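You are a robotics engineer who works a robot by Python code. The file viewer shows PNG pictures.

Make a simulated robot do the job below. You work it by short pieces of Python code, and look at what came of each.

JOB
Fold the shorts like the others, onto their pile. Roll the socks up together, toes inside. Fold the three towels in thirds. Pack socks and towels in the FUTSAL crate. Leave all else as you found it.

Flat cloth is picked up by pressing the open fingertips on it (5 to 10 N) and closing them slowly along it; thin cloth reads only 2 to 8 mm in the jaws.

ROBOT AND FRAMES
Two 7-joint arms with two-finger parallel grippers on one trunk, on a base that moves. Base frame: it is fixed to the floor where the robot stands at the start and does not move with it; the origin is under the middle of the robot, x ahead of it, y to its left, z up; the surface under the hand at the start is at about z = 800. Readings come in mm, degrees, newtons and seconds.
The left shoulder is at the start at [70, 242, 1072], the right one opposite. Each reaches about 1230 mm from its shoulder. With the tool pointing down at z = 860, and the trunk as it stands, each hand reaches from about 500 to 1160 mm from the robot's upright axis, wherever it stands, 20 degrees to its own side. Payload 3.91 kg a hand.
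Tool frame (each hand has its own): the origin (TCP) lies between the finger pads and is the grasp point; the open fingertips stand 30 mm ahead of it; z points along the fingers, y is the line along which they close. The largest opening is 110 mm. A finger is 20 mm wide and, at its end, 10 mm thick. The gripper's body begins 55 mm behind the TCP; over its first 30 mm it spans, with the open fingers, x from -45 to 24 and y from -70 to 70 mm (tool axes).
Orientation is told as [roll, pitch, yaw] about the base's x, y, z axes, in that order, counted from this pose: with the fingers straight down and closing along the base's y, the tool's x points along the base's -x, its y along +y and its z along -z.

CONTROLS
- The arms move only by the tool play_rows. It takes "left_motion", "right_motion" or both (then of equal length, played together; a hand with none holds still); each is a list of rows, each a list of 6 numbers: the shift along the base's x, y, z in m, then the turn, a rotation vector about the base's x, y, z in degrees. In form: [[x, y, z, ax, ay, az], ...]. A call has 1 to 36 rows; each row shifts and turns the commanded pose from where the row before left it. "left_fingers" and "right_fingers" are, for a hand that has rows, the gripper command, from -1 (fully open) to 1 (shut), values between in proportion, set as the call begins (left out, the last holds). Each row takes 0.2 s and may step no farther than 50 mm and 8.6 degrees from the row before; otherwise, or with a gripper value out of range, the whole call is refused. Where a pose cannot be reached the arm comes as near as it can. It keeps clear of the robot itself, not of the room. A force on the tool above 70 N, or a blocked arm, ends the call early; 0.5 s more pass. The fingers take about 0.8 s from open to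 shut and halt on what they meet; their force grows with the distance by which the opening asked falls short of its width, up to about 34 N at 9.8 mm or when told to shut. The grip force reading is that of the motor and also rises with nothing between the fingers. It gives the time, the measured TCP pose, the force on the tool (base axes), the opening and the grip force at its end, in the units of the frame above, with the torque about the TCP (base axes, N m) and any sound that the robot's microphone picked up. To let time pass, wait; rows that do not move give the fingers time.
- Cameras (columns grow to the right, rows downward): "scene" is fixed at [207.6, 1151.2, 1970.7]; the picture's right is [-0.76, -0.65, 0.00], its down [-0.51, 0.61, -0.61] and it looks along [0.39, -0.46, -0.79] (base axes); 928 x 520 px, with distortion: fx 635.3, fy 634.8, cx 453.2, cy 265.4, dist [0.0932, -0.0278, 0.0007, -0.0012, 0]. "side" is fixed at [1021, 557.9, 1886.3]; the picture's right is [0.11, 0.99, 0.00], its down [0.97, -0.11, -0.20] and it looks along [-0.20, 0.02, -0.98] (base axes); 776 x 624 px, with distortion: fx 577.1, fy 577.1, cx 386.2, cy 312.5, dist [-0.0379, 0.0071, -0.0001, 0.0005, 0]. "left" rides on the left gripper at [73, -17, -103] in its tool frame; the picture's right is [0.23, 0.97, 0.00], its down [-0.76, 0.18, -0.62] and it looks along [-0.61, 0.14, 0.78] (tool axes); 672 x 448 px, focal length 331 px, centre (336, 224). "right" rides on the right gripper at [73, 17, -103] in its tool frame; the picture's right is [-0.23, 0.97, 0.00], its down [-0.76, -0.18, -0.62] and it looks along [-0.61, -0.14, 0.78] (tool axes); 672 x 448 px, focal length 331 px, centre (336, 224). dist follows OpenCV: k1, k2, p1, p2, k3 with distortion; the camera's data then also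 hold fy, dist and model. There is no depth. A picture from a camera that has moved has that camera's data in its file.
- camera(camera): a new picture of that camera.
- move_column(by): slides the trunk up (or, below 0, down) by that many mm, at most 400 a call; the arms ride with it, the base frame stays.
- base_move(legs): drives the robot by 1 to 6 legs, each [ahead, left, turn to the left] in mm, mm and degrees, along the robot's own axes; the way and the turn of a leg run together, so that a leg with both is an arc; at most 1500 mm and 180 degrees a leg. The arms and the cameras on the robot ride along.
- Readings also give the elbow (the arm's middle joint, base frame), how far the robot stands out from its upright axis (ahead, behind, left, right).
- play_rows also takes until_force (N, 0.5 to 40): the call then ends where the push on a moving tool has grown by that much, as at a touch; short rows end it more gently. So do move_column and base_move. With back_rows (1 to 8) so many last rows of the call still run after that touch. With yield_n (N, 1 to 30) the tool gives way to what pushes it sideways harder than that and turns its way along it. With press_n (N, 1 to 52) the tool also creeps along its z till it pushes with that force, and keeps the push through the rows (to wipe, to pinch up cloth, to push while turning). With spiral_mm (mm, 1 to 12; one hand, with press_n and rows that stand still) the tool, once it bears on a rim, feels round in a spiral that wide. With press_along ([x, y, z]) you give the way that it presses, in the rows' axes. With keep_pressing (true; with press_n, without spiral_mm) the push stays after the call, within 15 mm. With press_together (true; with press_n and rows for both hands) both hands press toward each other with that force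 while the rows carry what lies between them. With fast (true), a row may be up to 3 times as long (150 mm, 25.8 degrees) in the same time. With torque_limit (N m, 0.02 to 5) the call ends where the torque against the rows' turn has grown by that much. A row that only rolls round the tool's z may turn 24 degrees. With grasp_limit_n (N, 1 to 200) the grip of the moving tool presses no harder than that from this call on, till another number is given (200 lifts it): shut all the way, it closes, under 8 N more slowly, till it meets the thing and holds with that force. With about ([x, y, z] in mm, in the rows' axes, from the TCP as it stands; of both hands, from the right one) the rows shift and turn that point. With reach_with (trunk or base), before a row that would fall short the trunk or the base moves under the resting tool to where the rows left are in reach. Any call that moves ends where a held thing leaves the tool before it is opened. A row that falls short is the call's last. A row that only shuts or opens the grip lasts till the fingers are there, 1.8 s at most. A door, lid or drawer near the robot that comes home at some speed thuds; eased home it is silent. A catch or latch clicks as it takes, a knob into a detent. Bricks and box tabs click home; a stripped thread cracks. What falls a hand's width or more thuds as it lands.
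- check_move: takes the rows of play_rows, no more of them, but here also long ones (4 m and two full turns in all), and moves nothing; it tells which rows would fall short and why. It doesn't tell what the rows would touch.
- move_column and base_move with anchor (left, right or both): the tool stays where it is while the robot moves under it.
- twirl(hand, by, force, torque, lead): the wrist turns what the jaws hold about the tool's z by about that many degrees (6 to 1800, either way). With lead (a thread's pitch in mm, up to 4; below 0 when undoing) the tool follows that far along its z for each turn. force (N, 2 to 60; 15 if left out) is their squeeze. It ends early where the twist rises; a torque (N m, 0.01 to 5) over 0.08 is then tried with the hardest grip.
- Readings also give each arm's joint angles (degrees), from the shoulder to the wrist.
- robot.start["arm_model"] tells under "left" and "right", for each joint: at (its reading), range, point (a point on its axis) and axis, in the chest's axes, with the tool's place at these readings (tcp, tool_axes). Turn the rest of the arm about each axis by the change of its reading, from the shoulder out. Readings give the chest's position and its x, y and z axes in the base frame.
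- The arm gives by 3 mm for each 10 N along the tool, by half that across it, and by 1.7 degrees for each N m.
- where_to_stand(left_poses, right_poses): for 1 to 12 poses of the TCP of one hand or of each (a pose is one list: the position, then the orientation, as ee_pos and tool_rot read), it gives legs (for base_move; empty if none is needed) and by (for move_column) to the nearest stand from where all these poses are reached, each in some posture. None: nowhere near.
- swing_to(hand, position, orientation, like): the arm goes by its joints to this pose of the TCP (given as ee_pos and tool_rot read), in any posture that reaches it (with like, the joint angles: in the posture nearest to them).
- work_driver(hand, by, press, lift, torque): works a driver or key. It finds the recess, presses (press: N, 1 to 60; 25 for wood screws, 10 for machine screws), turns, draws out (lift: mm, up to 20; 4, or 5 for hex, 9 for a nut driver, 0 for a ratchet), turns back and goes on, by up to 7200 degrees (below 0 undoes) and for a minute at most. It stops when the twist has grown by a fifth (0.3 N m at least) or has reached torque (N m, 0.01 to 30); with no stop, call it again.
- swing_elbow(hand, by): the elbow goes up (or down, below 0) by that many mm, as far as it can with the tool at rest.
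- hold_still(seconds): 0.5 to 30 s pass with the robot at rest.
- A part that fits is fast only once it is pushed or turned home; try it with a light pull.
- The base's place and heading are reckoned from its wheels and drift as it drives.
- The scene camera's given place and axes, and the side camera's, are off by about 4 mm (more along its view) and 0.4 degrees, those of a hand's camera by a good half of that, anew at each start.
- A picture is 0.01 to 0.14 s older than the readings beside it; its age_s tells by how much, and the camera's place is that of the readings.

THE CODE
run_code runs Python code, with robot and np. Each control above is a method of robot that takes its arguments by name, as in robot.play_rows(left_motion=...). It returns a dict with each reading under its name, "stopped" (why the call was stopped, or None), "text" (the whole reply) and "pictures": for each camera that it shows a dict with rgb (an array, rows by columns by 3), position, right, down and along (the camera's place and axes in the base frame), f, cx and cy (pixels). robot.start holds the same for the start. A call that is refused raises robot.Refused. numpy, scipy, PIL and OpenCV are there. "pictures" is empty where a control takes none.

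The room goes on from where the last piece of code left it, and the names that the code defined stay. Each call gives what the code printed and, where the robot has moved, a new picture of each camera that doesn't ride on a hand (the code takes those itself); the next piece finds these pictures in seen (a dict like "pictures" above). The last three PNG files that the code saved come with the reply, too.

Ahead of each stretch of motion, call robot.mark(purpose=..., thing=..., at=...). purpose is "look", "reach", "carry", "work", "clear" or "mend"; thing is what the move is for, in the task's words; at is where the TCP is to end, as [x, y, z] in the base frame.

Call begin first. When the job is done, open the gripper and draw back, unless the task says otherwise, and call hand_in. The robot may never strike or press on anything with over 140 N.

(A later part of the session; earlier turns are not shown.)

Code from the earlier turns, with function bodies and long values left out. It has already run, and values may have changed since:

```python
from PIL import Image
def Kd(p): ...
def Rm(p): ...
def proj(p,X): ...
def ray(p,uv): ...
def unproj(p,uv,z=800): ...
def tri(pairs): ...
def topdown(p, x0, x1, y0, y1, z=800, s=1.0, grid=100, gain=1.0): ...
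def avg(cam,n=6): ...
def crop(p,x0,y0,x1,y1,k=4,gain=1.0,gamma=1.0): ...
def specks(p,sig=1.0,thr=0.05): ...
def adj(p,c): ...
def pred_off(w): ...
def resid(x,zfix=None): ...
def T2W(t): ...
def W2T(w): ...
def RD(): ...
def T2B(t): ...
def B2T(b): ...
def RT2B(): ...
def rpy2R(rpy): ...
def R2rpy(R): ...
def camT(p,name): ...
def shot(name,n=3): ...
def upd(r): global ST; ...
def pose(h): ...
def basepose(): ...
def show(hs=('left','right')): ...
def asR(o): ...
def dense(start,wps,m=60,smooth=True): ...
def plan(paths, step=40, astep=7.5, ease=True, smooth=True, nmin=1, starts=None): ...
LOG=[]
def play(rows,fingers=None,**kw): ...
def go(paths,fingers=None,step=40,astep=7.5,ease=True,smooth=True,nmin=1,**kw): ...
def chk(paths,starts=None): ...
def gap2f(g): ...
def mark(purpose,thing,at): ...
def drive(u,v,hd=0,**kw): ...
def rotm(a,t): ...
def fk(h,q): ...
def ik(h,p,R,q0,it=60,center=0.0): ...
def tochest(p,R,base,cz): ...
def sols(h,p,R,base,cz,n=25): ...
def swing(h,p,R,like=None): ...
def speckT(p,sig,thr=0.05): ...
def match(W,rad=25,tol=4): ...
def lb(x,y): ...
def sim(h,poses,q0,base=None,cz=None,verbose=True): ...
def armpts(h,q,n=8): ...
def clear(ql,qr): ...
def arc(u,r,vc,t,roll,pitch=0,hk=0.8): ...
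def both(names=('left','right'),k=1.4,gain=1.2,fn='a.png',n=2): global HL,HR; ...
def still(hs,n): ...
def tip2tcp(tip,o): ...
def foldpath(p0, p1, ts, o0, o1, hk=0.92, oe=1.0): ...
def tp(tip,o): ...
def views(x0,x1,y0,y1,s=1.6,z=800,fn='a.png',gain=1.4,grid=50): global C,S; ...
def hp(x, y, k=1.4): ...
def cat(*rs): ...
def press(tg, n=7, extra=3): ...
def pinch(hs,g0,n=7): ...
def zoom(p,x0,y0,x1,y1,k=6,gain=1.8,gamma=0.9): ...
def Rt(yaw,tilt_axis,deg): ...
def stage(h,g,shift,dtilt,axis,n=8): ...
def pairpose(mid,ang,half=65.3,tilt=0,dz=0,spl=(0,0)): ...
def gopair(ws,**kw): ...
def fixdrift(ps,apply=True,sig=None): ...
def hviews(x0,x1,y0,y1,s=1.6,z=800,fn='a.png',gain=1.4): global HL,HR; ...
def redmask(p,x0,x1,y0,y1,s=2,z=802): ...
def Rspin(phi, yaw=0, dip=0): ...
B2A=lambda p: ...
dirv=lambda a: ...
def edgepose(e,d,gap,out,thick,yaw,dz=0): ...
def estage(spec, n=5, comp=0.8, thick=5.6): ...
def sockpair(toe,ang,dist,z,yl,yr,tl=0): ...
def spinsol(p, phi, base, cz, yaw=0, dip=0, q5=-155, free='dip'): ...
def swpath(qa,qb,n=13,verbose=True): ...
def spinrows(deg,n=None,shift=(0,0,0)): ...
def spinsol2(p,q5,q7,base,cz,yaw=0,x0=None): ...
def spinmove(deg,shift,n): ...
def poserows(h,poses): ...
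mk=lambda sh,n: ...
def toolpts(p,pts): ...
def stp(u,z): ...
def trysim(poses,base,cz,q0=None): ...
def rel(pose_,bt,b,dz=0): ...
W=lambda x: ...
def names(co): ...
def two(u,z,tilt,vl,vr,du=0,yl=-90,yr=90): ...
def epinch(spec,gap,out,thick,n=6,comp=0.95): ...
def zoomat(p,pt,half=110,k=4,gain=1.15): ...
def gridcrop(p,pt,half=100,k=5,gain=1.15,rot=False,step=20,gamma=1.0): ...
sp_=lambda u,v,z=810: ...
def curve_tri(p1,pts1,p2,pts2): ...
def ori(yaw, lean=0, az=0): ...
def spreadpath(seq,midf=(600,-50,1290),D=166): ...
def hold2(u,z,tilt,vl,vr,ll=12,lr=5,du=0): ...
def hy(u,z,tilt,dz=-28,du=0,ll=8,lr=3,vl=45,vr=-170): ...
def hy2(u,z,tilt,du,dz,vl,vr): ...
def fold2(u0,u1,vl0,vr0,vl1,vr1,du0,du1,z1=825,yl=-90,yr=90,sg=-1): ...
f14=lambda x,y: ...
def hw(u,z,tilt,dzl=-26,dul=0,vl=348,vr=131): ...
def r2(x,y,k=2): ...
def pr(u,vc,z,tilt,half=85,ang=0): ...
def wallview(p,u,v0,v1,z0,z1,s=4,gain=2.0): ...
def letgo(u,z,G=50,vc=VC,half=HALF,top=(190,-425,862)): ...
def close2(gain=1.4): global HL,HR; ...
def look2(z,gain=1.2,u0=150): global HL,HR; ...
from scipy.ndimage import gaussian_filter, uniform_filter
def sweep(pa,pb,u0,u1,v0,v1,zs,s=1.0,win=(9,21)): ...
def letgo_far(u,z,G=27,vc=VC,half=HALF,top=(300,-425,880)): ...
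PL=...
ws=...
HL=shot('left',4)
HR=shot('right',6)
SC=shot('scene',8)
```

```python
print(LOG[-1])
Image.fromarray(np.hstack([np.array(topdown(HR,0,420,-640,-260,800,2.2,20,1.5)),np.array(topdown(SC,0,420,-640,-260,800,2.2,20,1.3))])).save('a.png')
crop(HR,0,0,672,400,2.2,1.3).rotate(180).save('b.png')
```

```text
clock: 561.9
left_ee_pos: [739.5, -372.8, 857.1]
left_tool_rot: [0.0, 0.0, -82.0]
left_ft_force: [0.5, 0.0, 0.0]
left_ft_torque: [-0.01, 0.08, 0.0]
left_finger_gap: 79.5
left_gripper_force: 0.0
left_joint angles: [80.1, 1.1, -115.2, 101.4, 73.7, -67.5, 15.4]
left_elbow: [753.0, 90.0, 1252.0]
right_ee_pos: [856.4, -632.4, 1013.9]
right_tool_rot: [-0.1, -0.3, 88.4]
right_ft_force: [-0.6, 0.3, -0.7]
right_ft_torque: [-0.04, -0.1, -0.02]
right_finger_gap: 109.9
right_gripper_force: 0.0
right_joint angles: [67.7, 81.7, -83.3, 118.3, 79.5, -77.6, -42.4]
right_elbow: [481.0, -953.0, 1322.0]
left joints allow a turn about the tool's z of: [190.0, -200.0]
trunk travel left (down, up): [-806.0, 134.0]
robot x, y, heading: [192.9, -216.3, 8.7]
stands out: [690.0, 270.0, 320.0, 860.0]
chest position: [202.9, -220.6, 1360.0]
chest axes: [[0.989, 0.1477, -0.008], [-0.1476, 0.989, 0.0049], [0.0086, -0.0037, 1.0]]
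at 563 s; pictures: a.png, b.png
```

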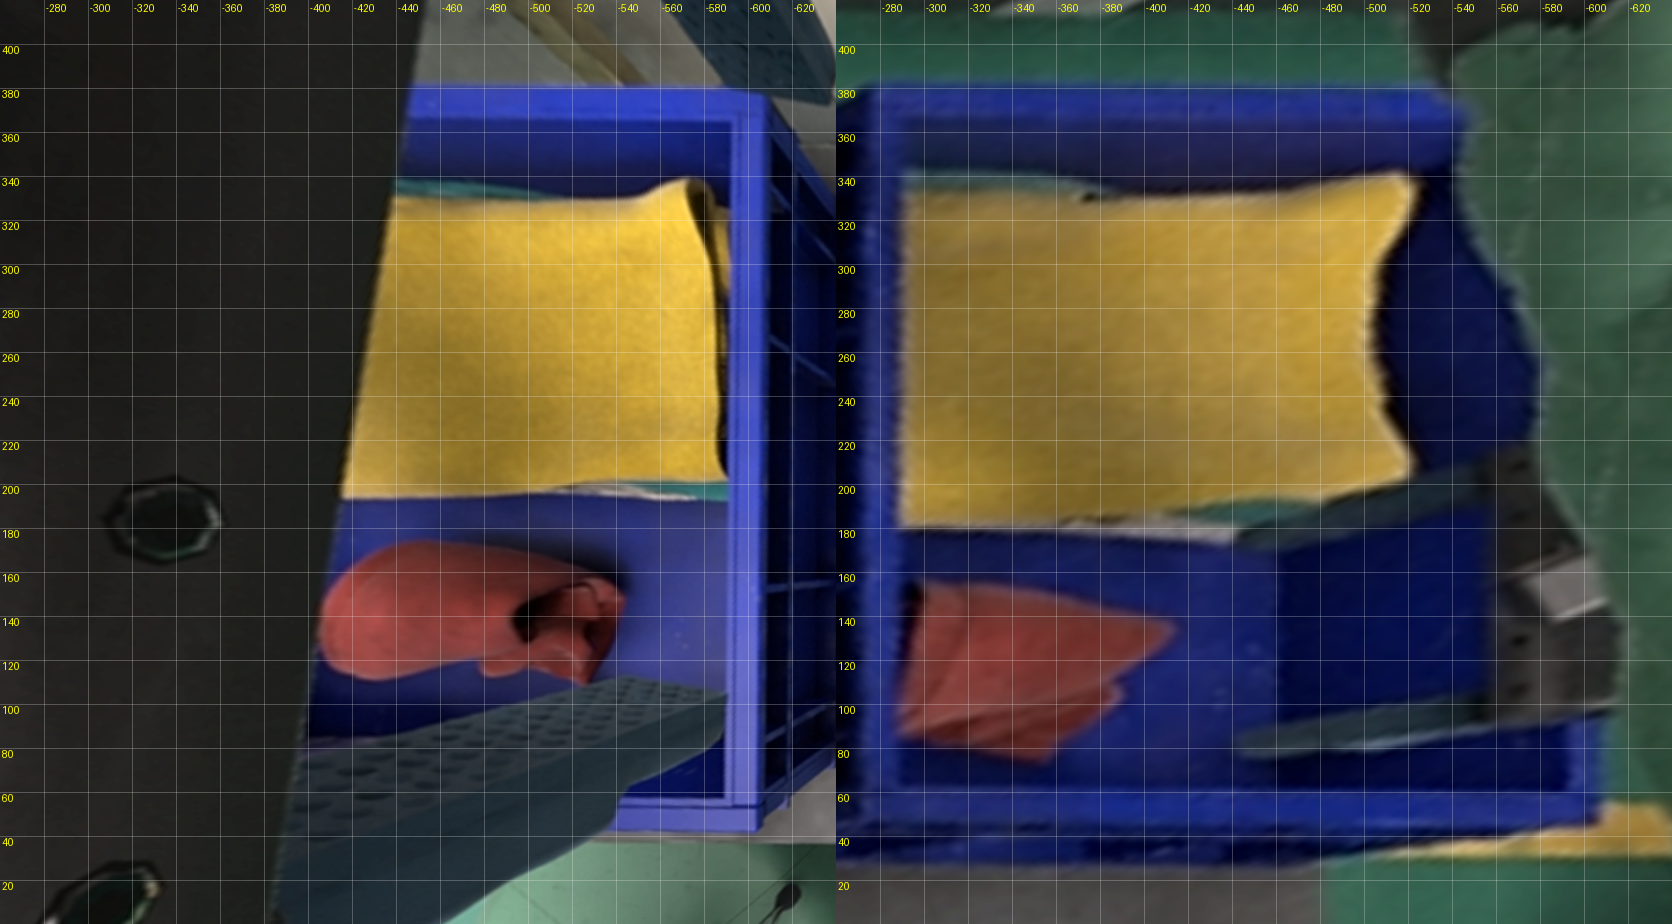

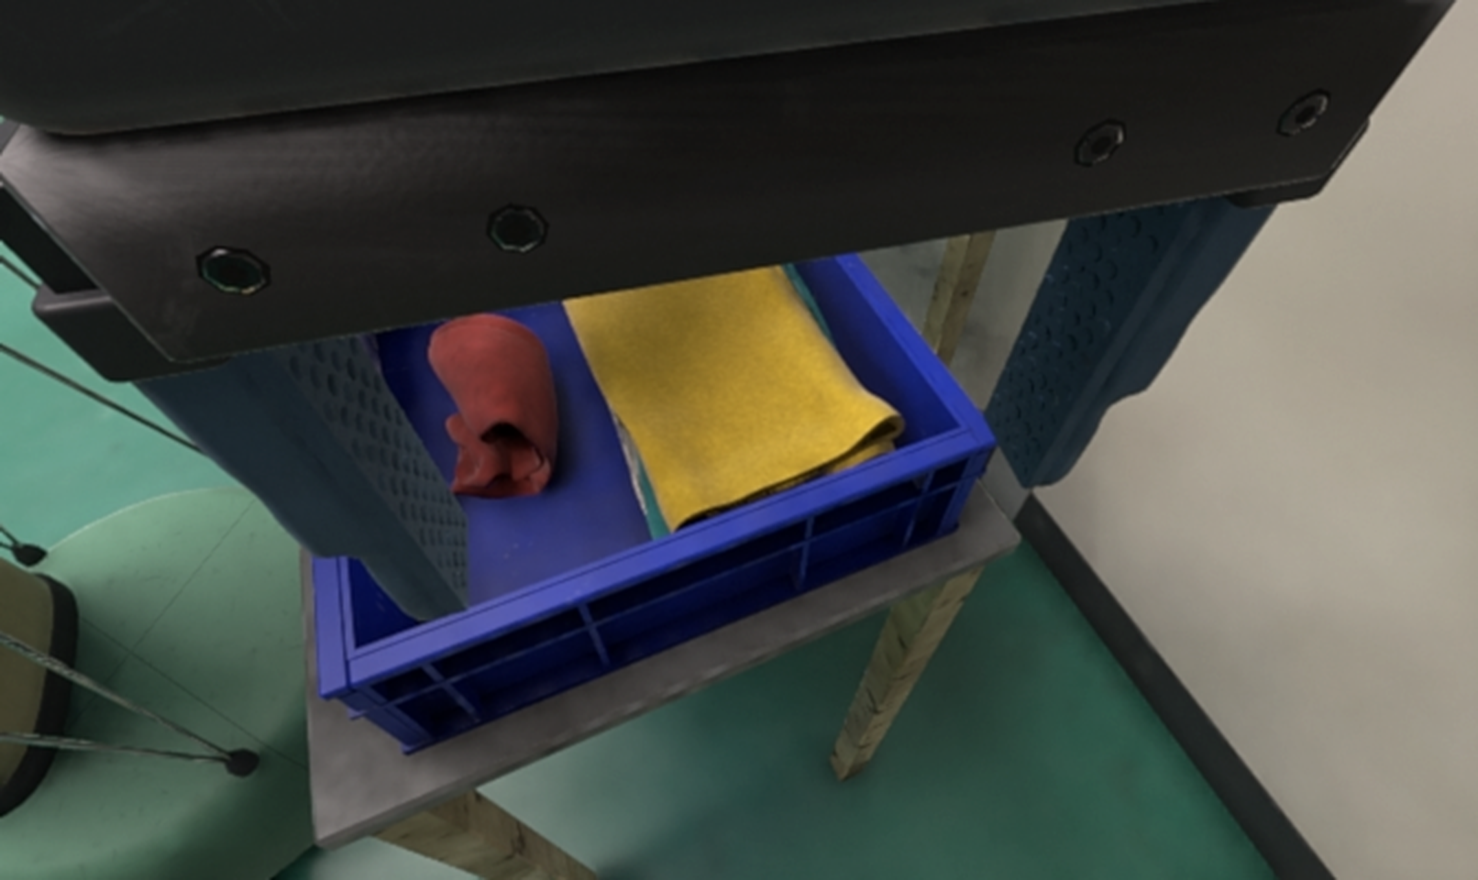

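```python
mark('clear','FUTSAL crate',[135,-265,1030])
go({'left':[tp([122,-375,905],ori(-90)),tp([135,-265,1000],ori(-88))]},fingers={'left':-1},step=36)
show()
HL=shot('left',6); HR=shot('right',6); SC=shot('scene',8)
Image.fromarray(np.hstack([np.array(crop(HL,0,0,672,360,1.4,1.3).rotate(180)),np.array(crop(HR,0,0,672,360,1.4,1.3).rotate(180))])).save('b.png')
Image.fromarray(np.hstack([np.array(topdown(p,20,400,-620,-260,755,2.4,50,1.3)) for p in (HL,HR)])).save('a.png')
gridcrop(SC,(210,-440,770),85,6,1.3,False,gamma=0.9).save('c.png')
```

```text
t 565.6 stopped None base [-4.000e+02 -1.777e+02  3.000e-01] chest z 1359.6
left [ 134.9 -263.3 1029.8] [ -0.1   0.2 -87.9] F [0.  0.1 0.2] gap 109.5 grip 0.1 q [93, 19, -109, 121, 82, -73, 14] elb [ 189.  214. 1375.]
right [ 196.3 -685.8 1014. ] [-0.1 -0.3 80. ] F [-0.6  0.2 -0.8] gap 109.9 grip 0.1 q [68, 82, -83, 118, 80, -78, -43] elb [-223. -949. 1321.]
at 566 s; pictures: scene, side, b.png, a.png, c.png
```

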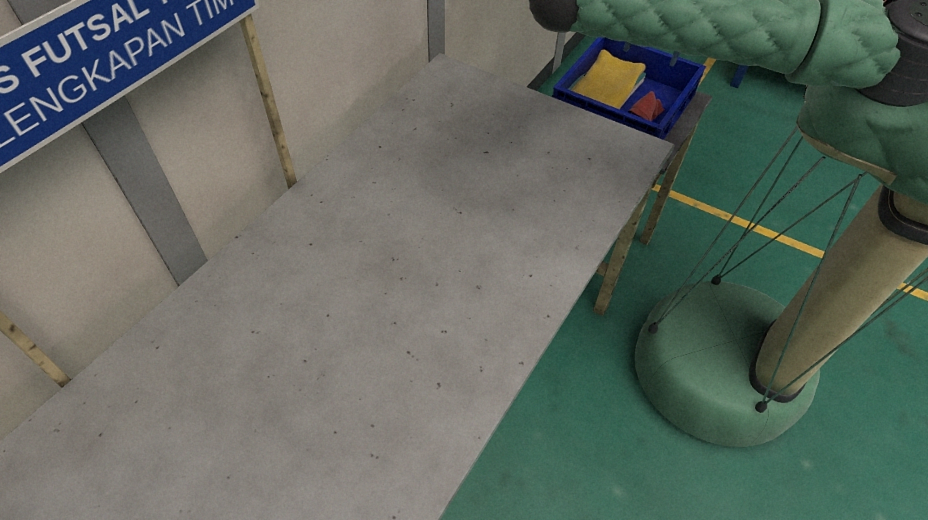

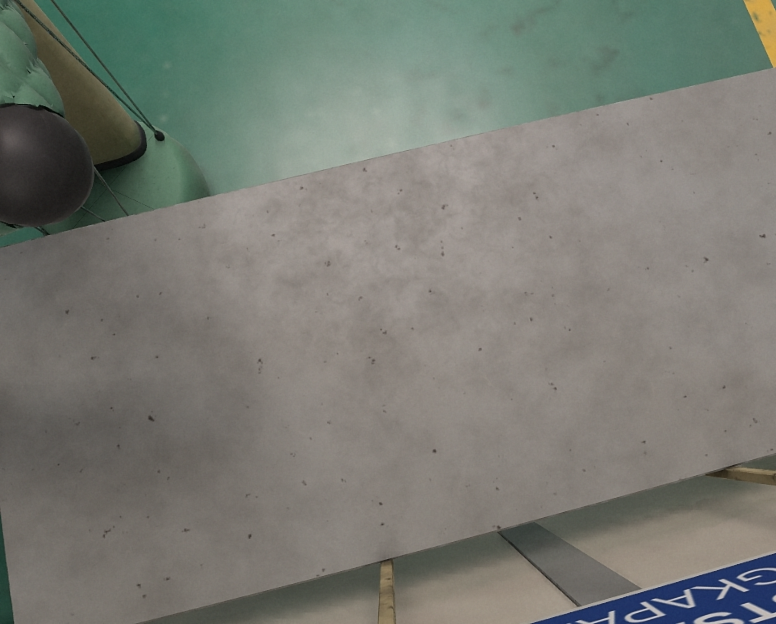

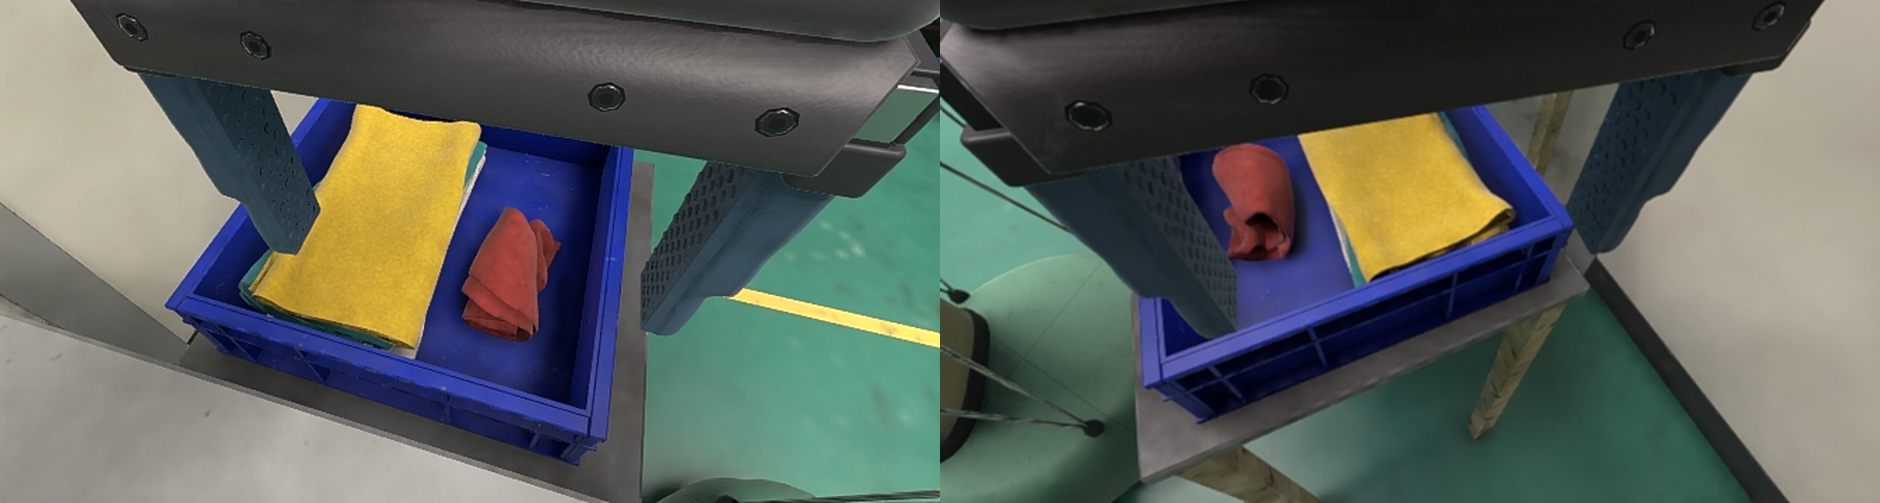

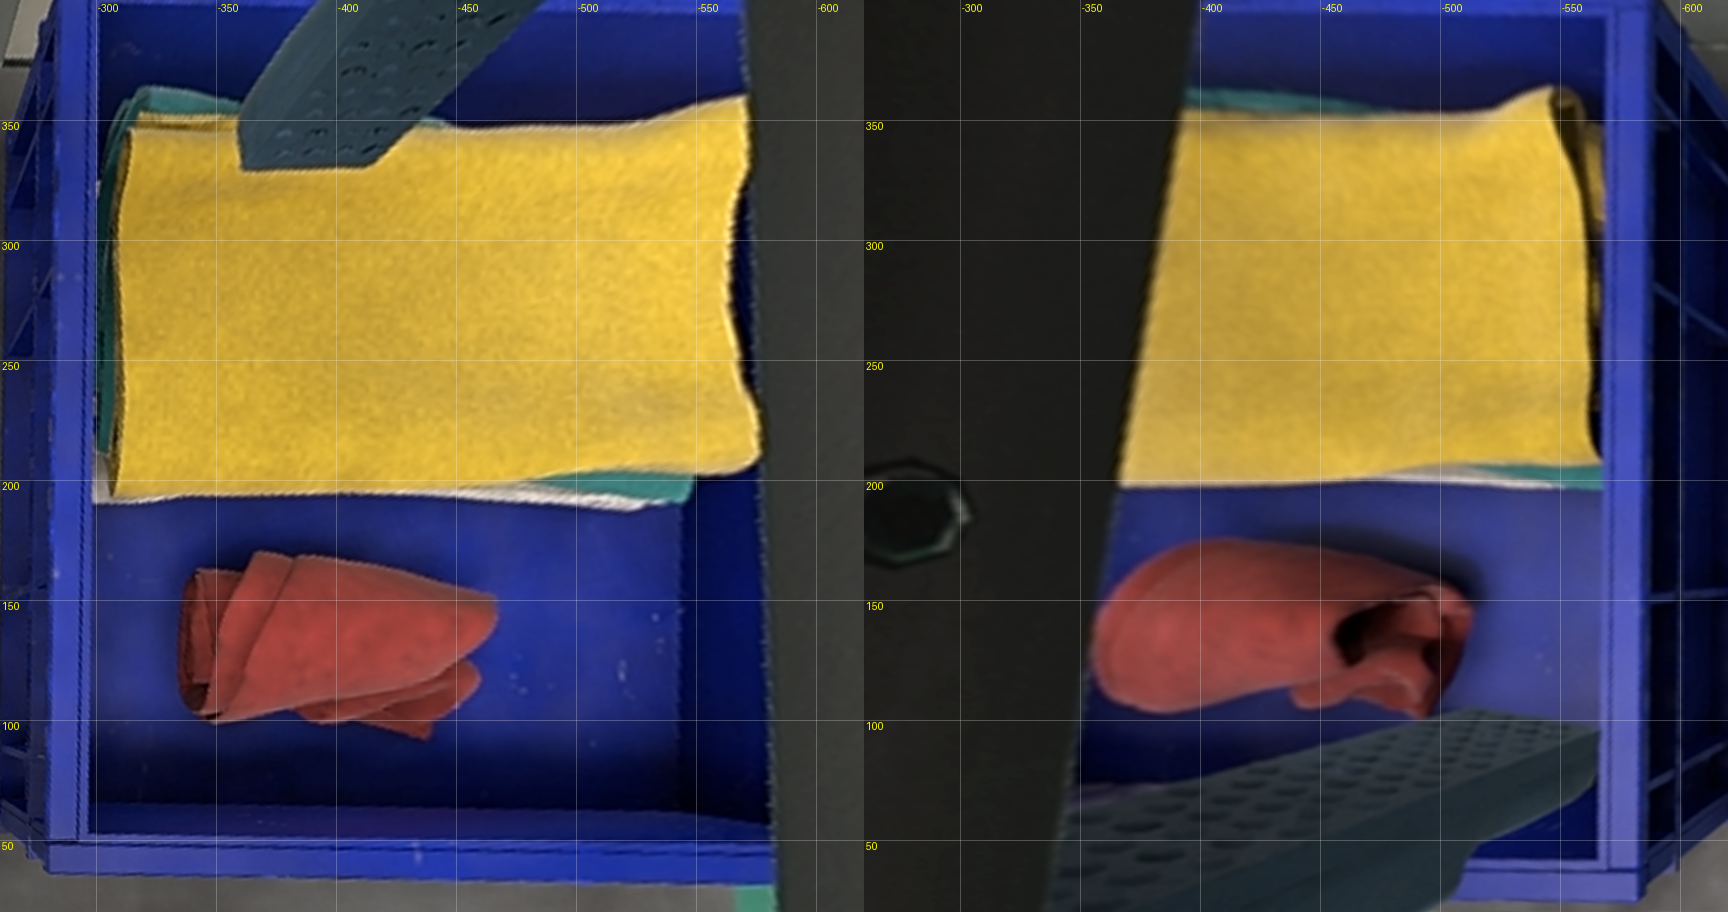

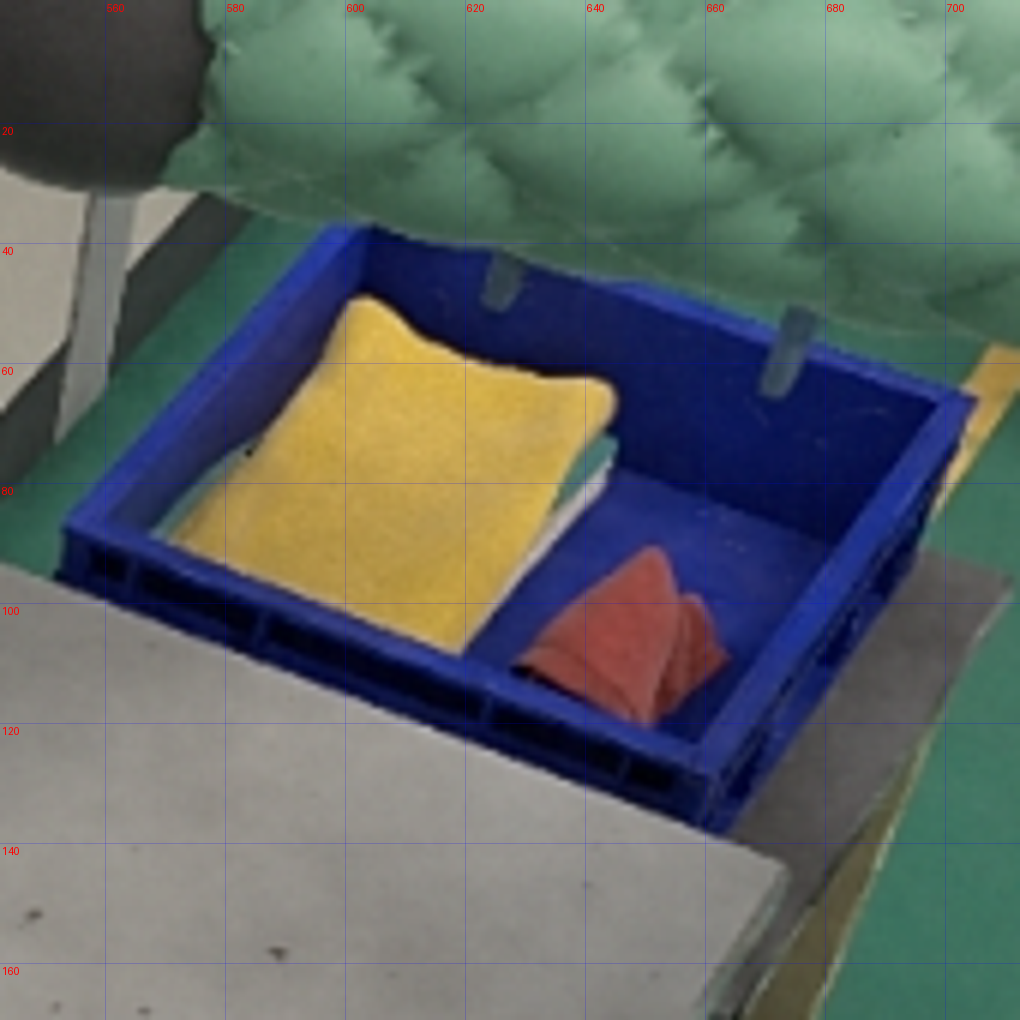

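```python
SC2=shot('scene',24); HR2=shot('right',4)
w=np.vstack([wallview(SC2,uu,-620,-260,690,815,3,2.2)[:,::-1] for uu in (44,52)])
Image.fromarray(w).save('a.png')
df=np.abs(HR2['rgb'].astype(float)-HR['rgb'].astype(float)).mean(2)
print('change in right picture',df.mean().round(2),(gaussian_filter(df,2)>12).sum())
print([l for t in LOG[-40:] for l in t.split('\n') if 'sound' in l.lower() or 'heard' in l.lower()])
```

```text
change in right picture 2.24 0
[]
at 566 s; pictures: a.png
```

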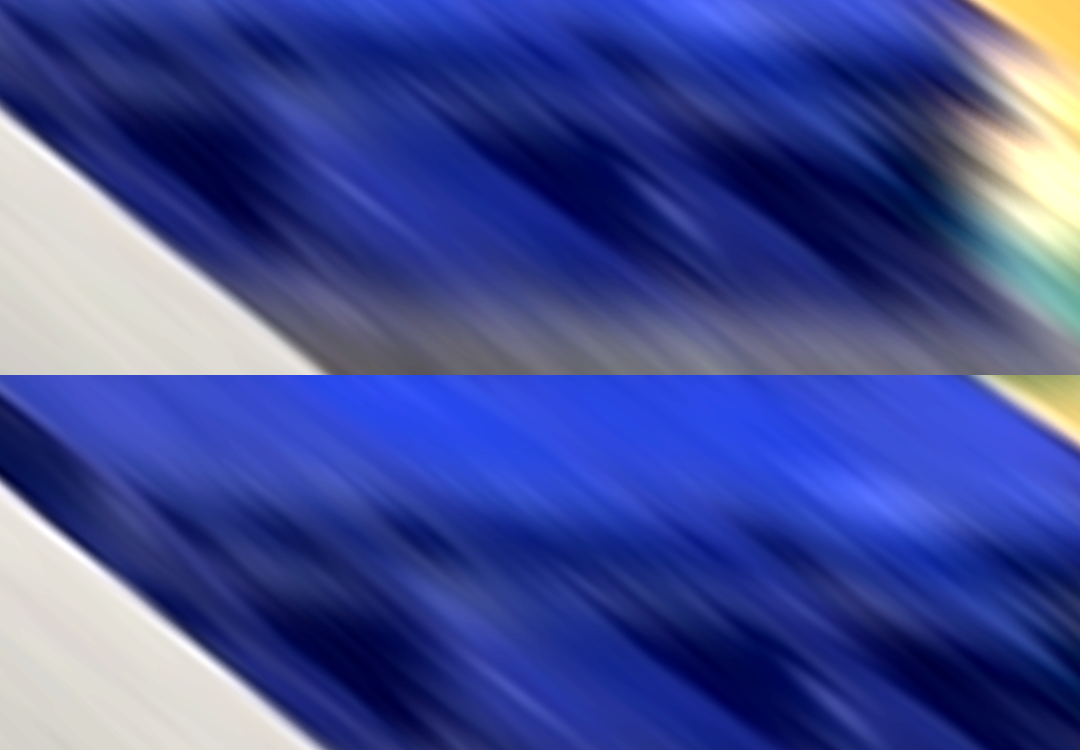

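Request:
hand_in()

```text
Handed in.
```

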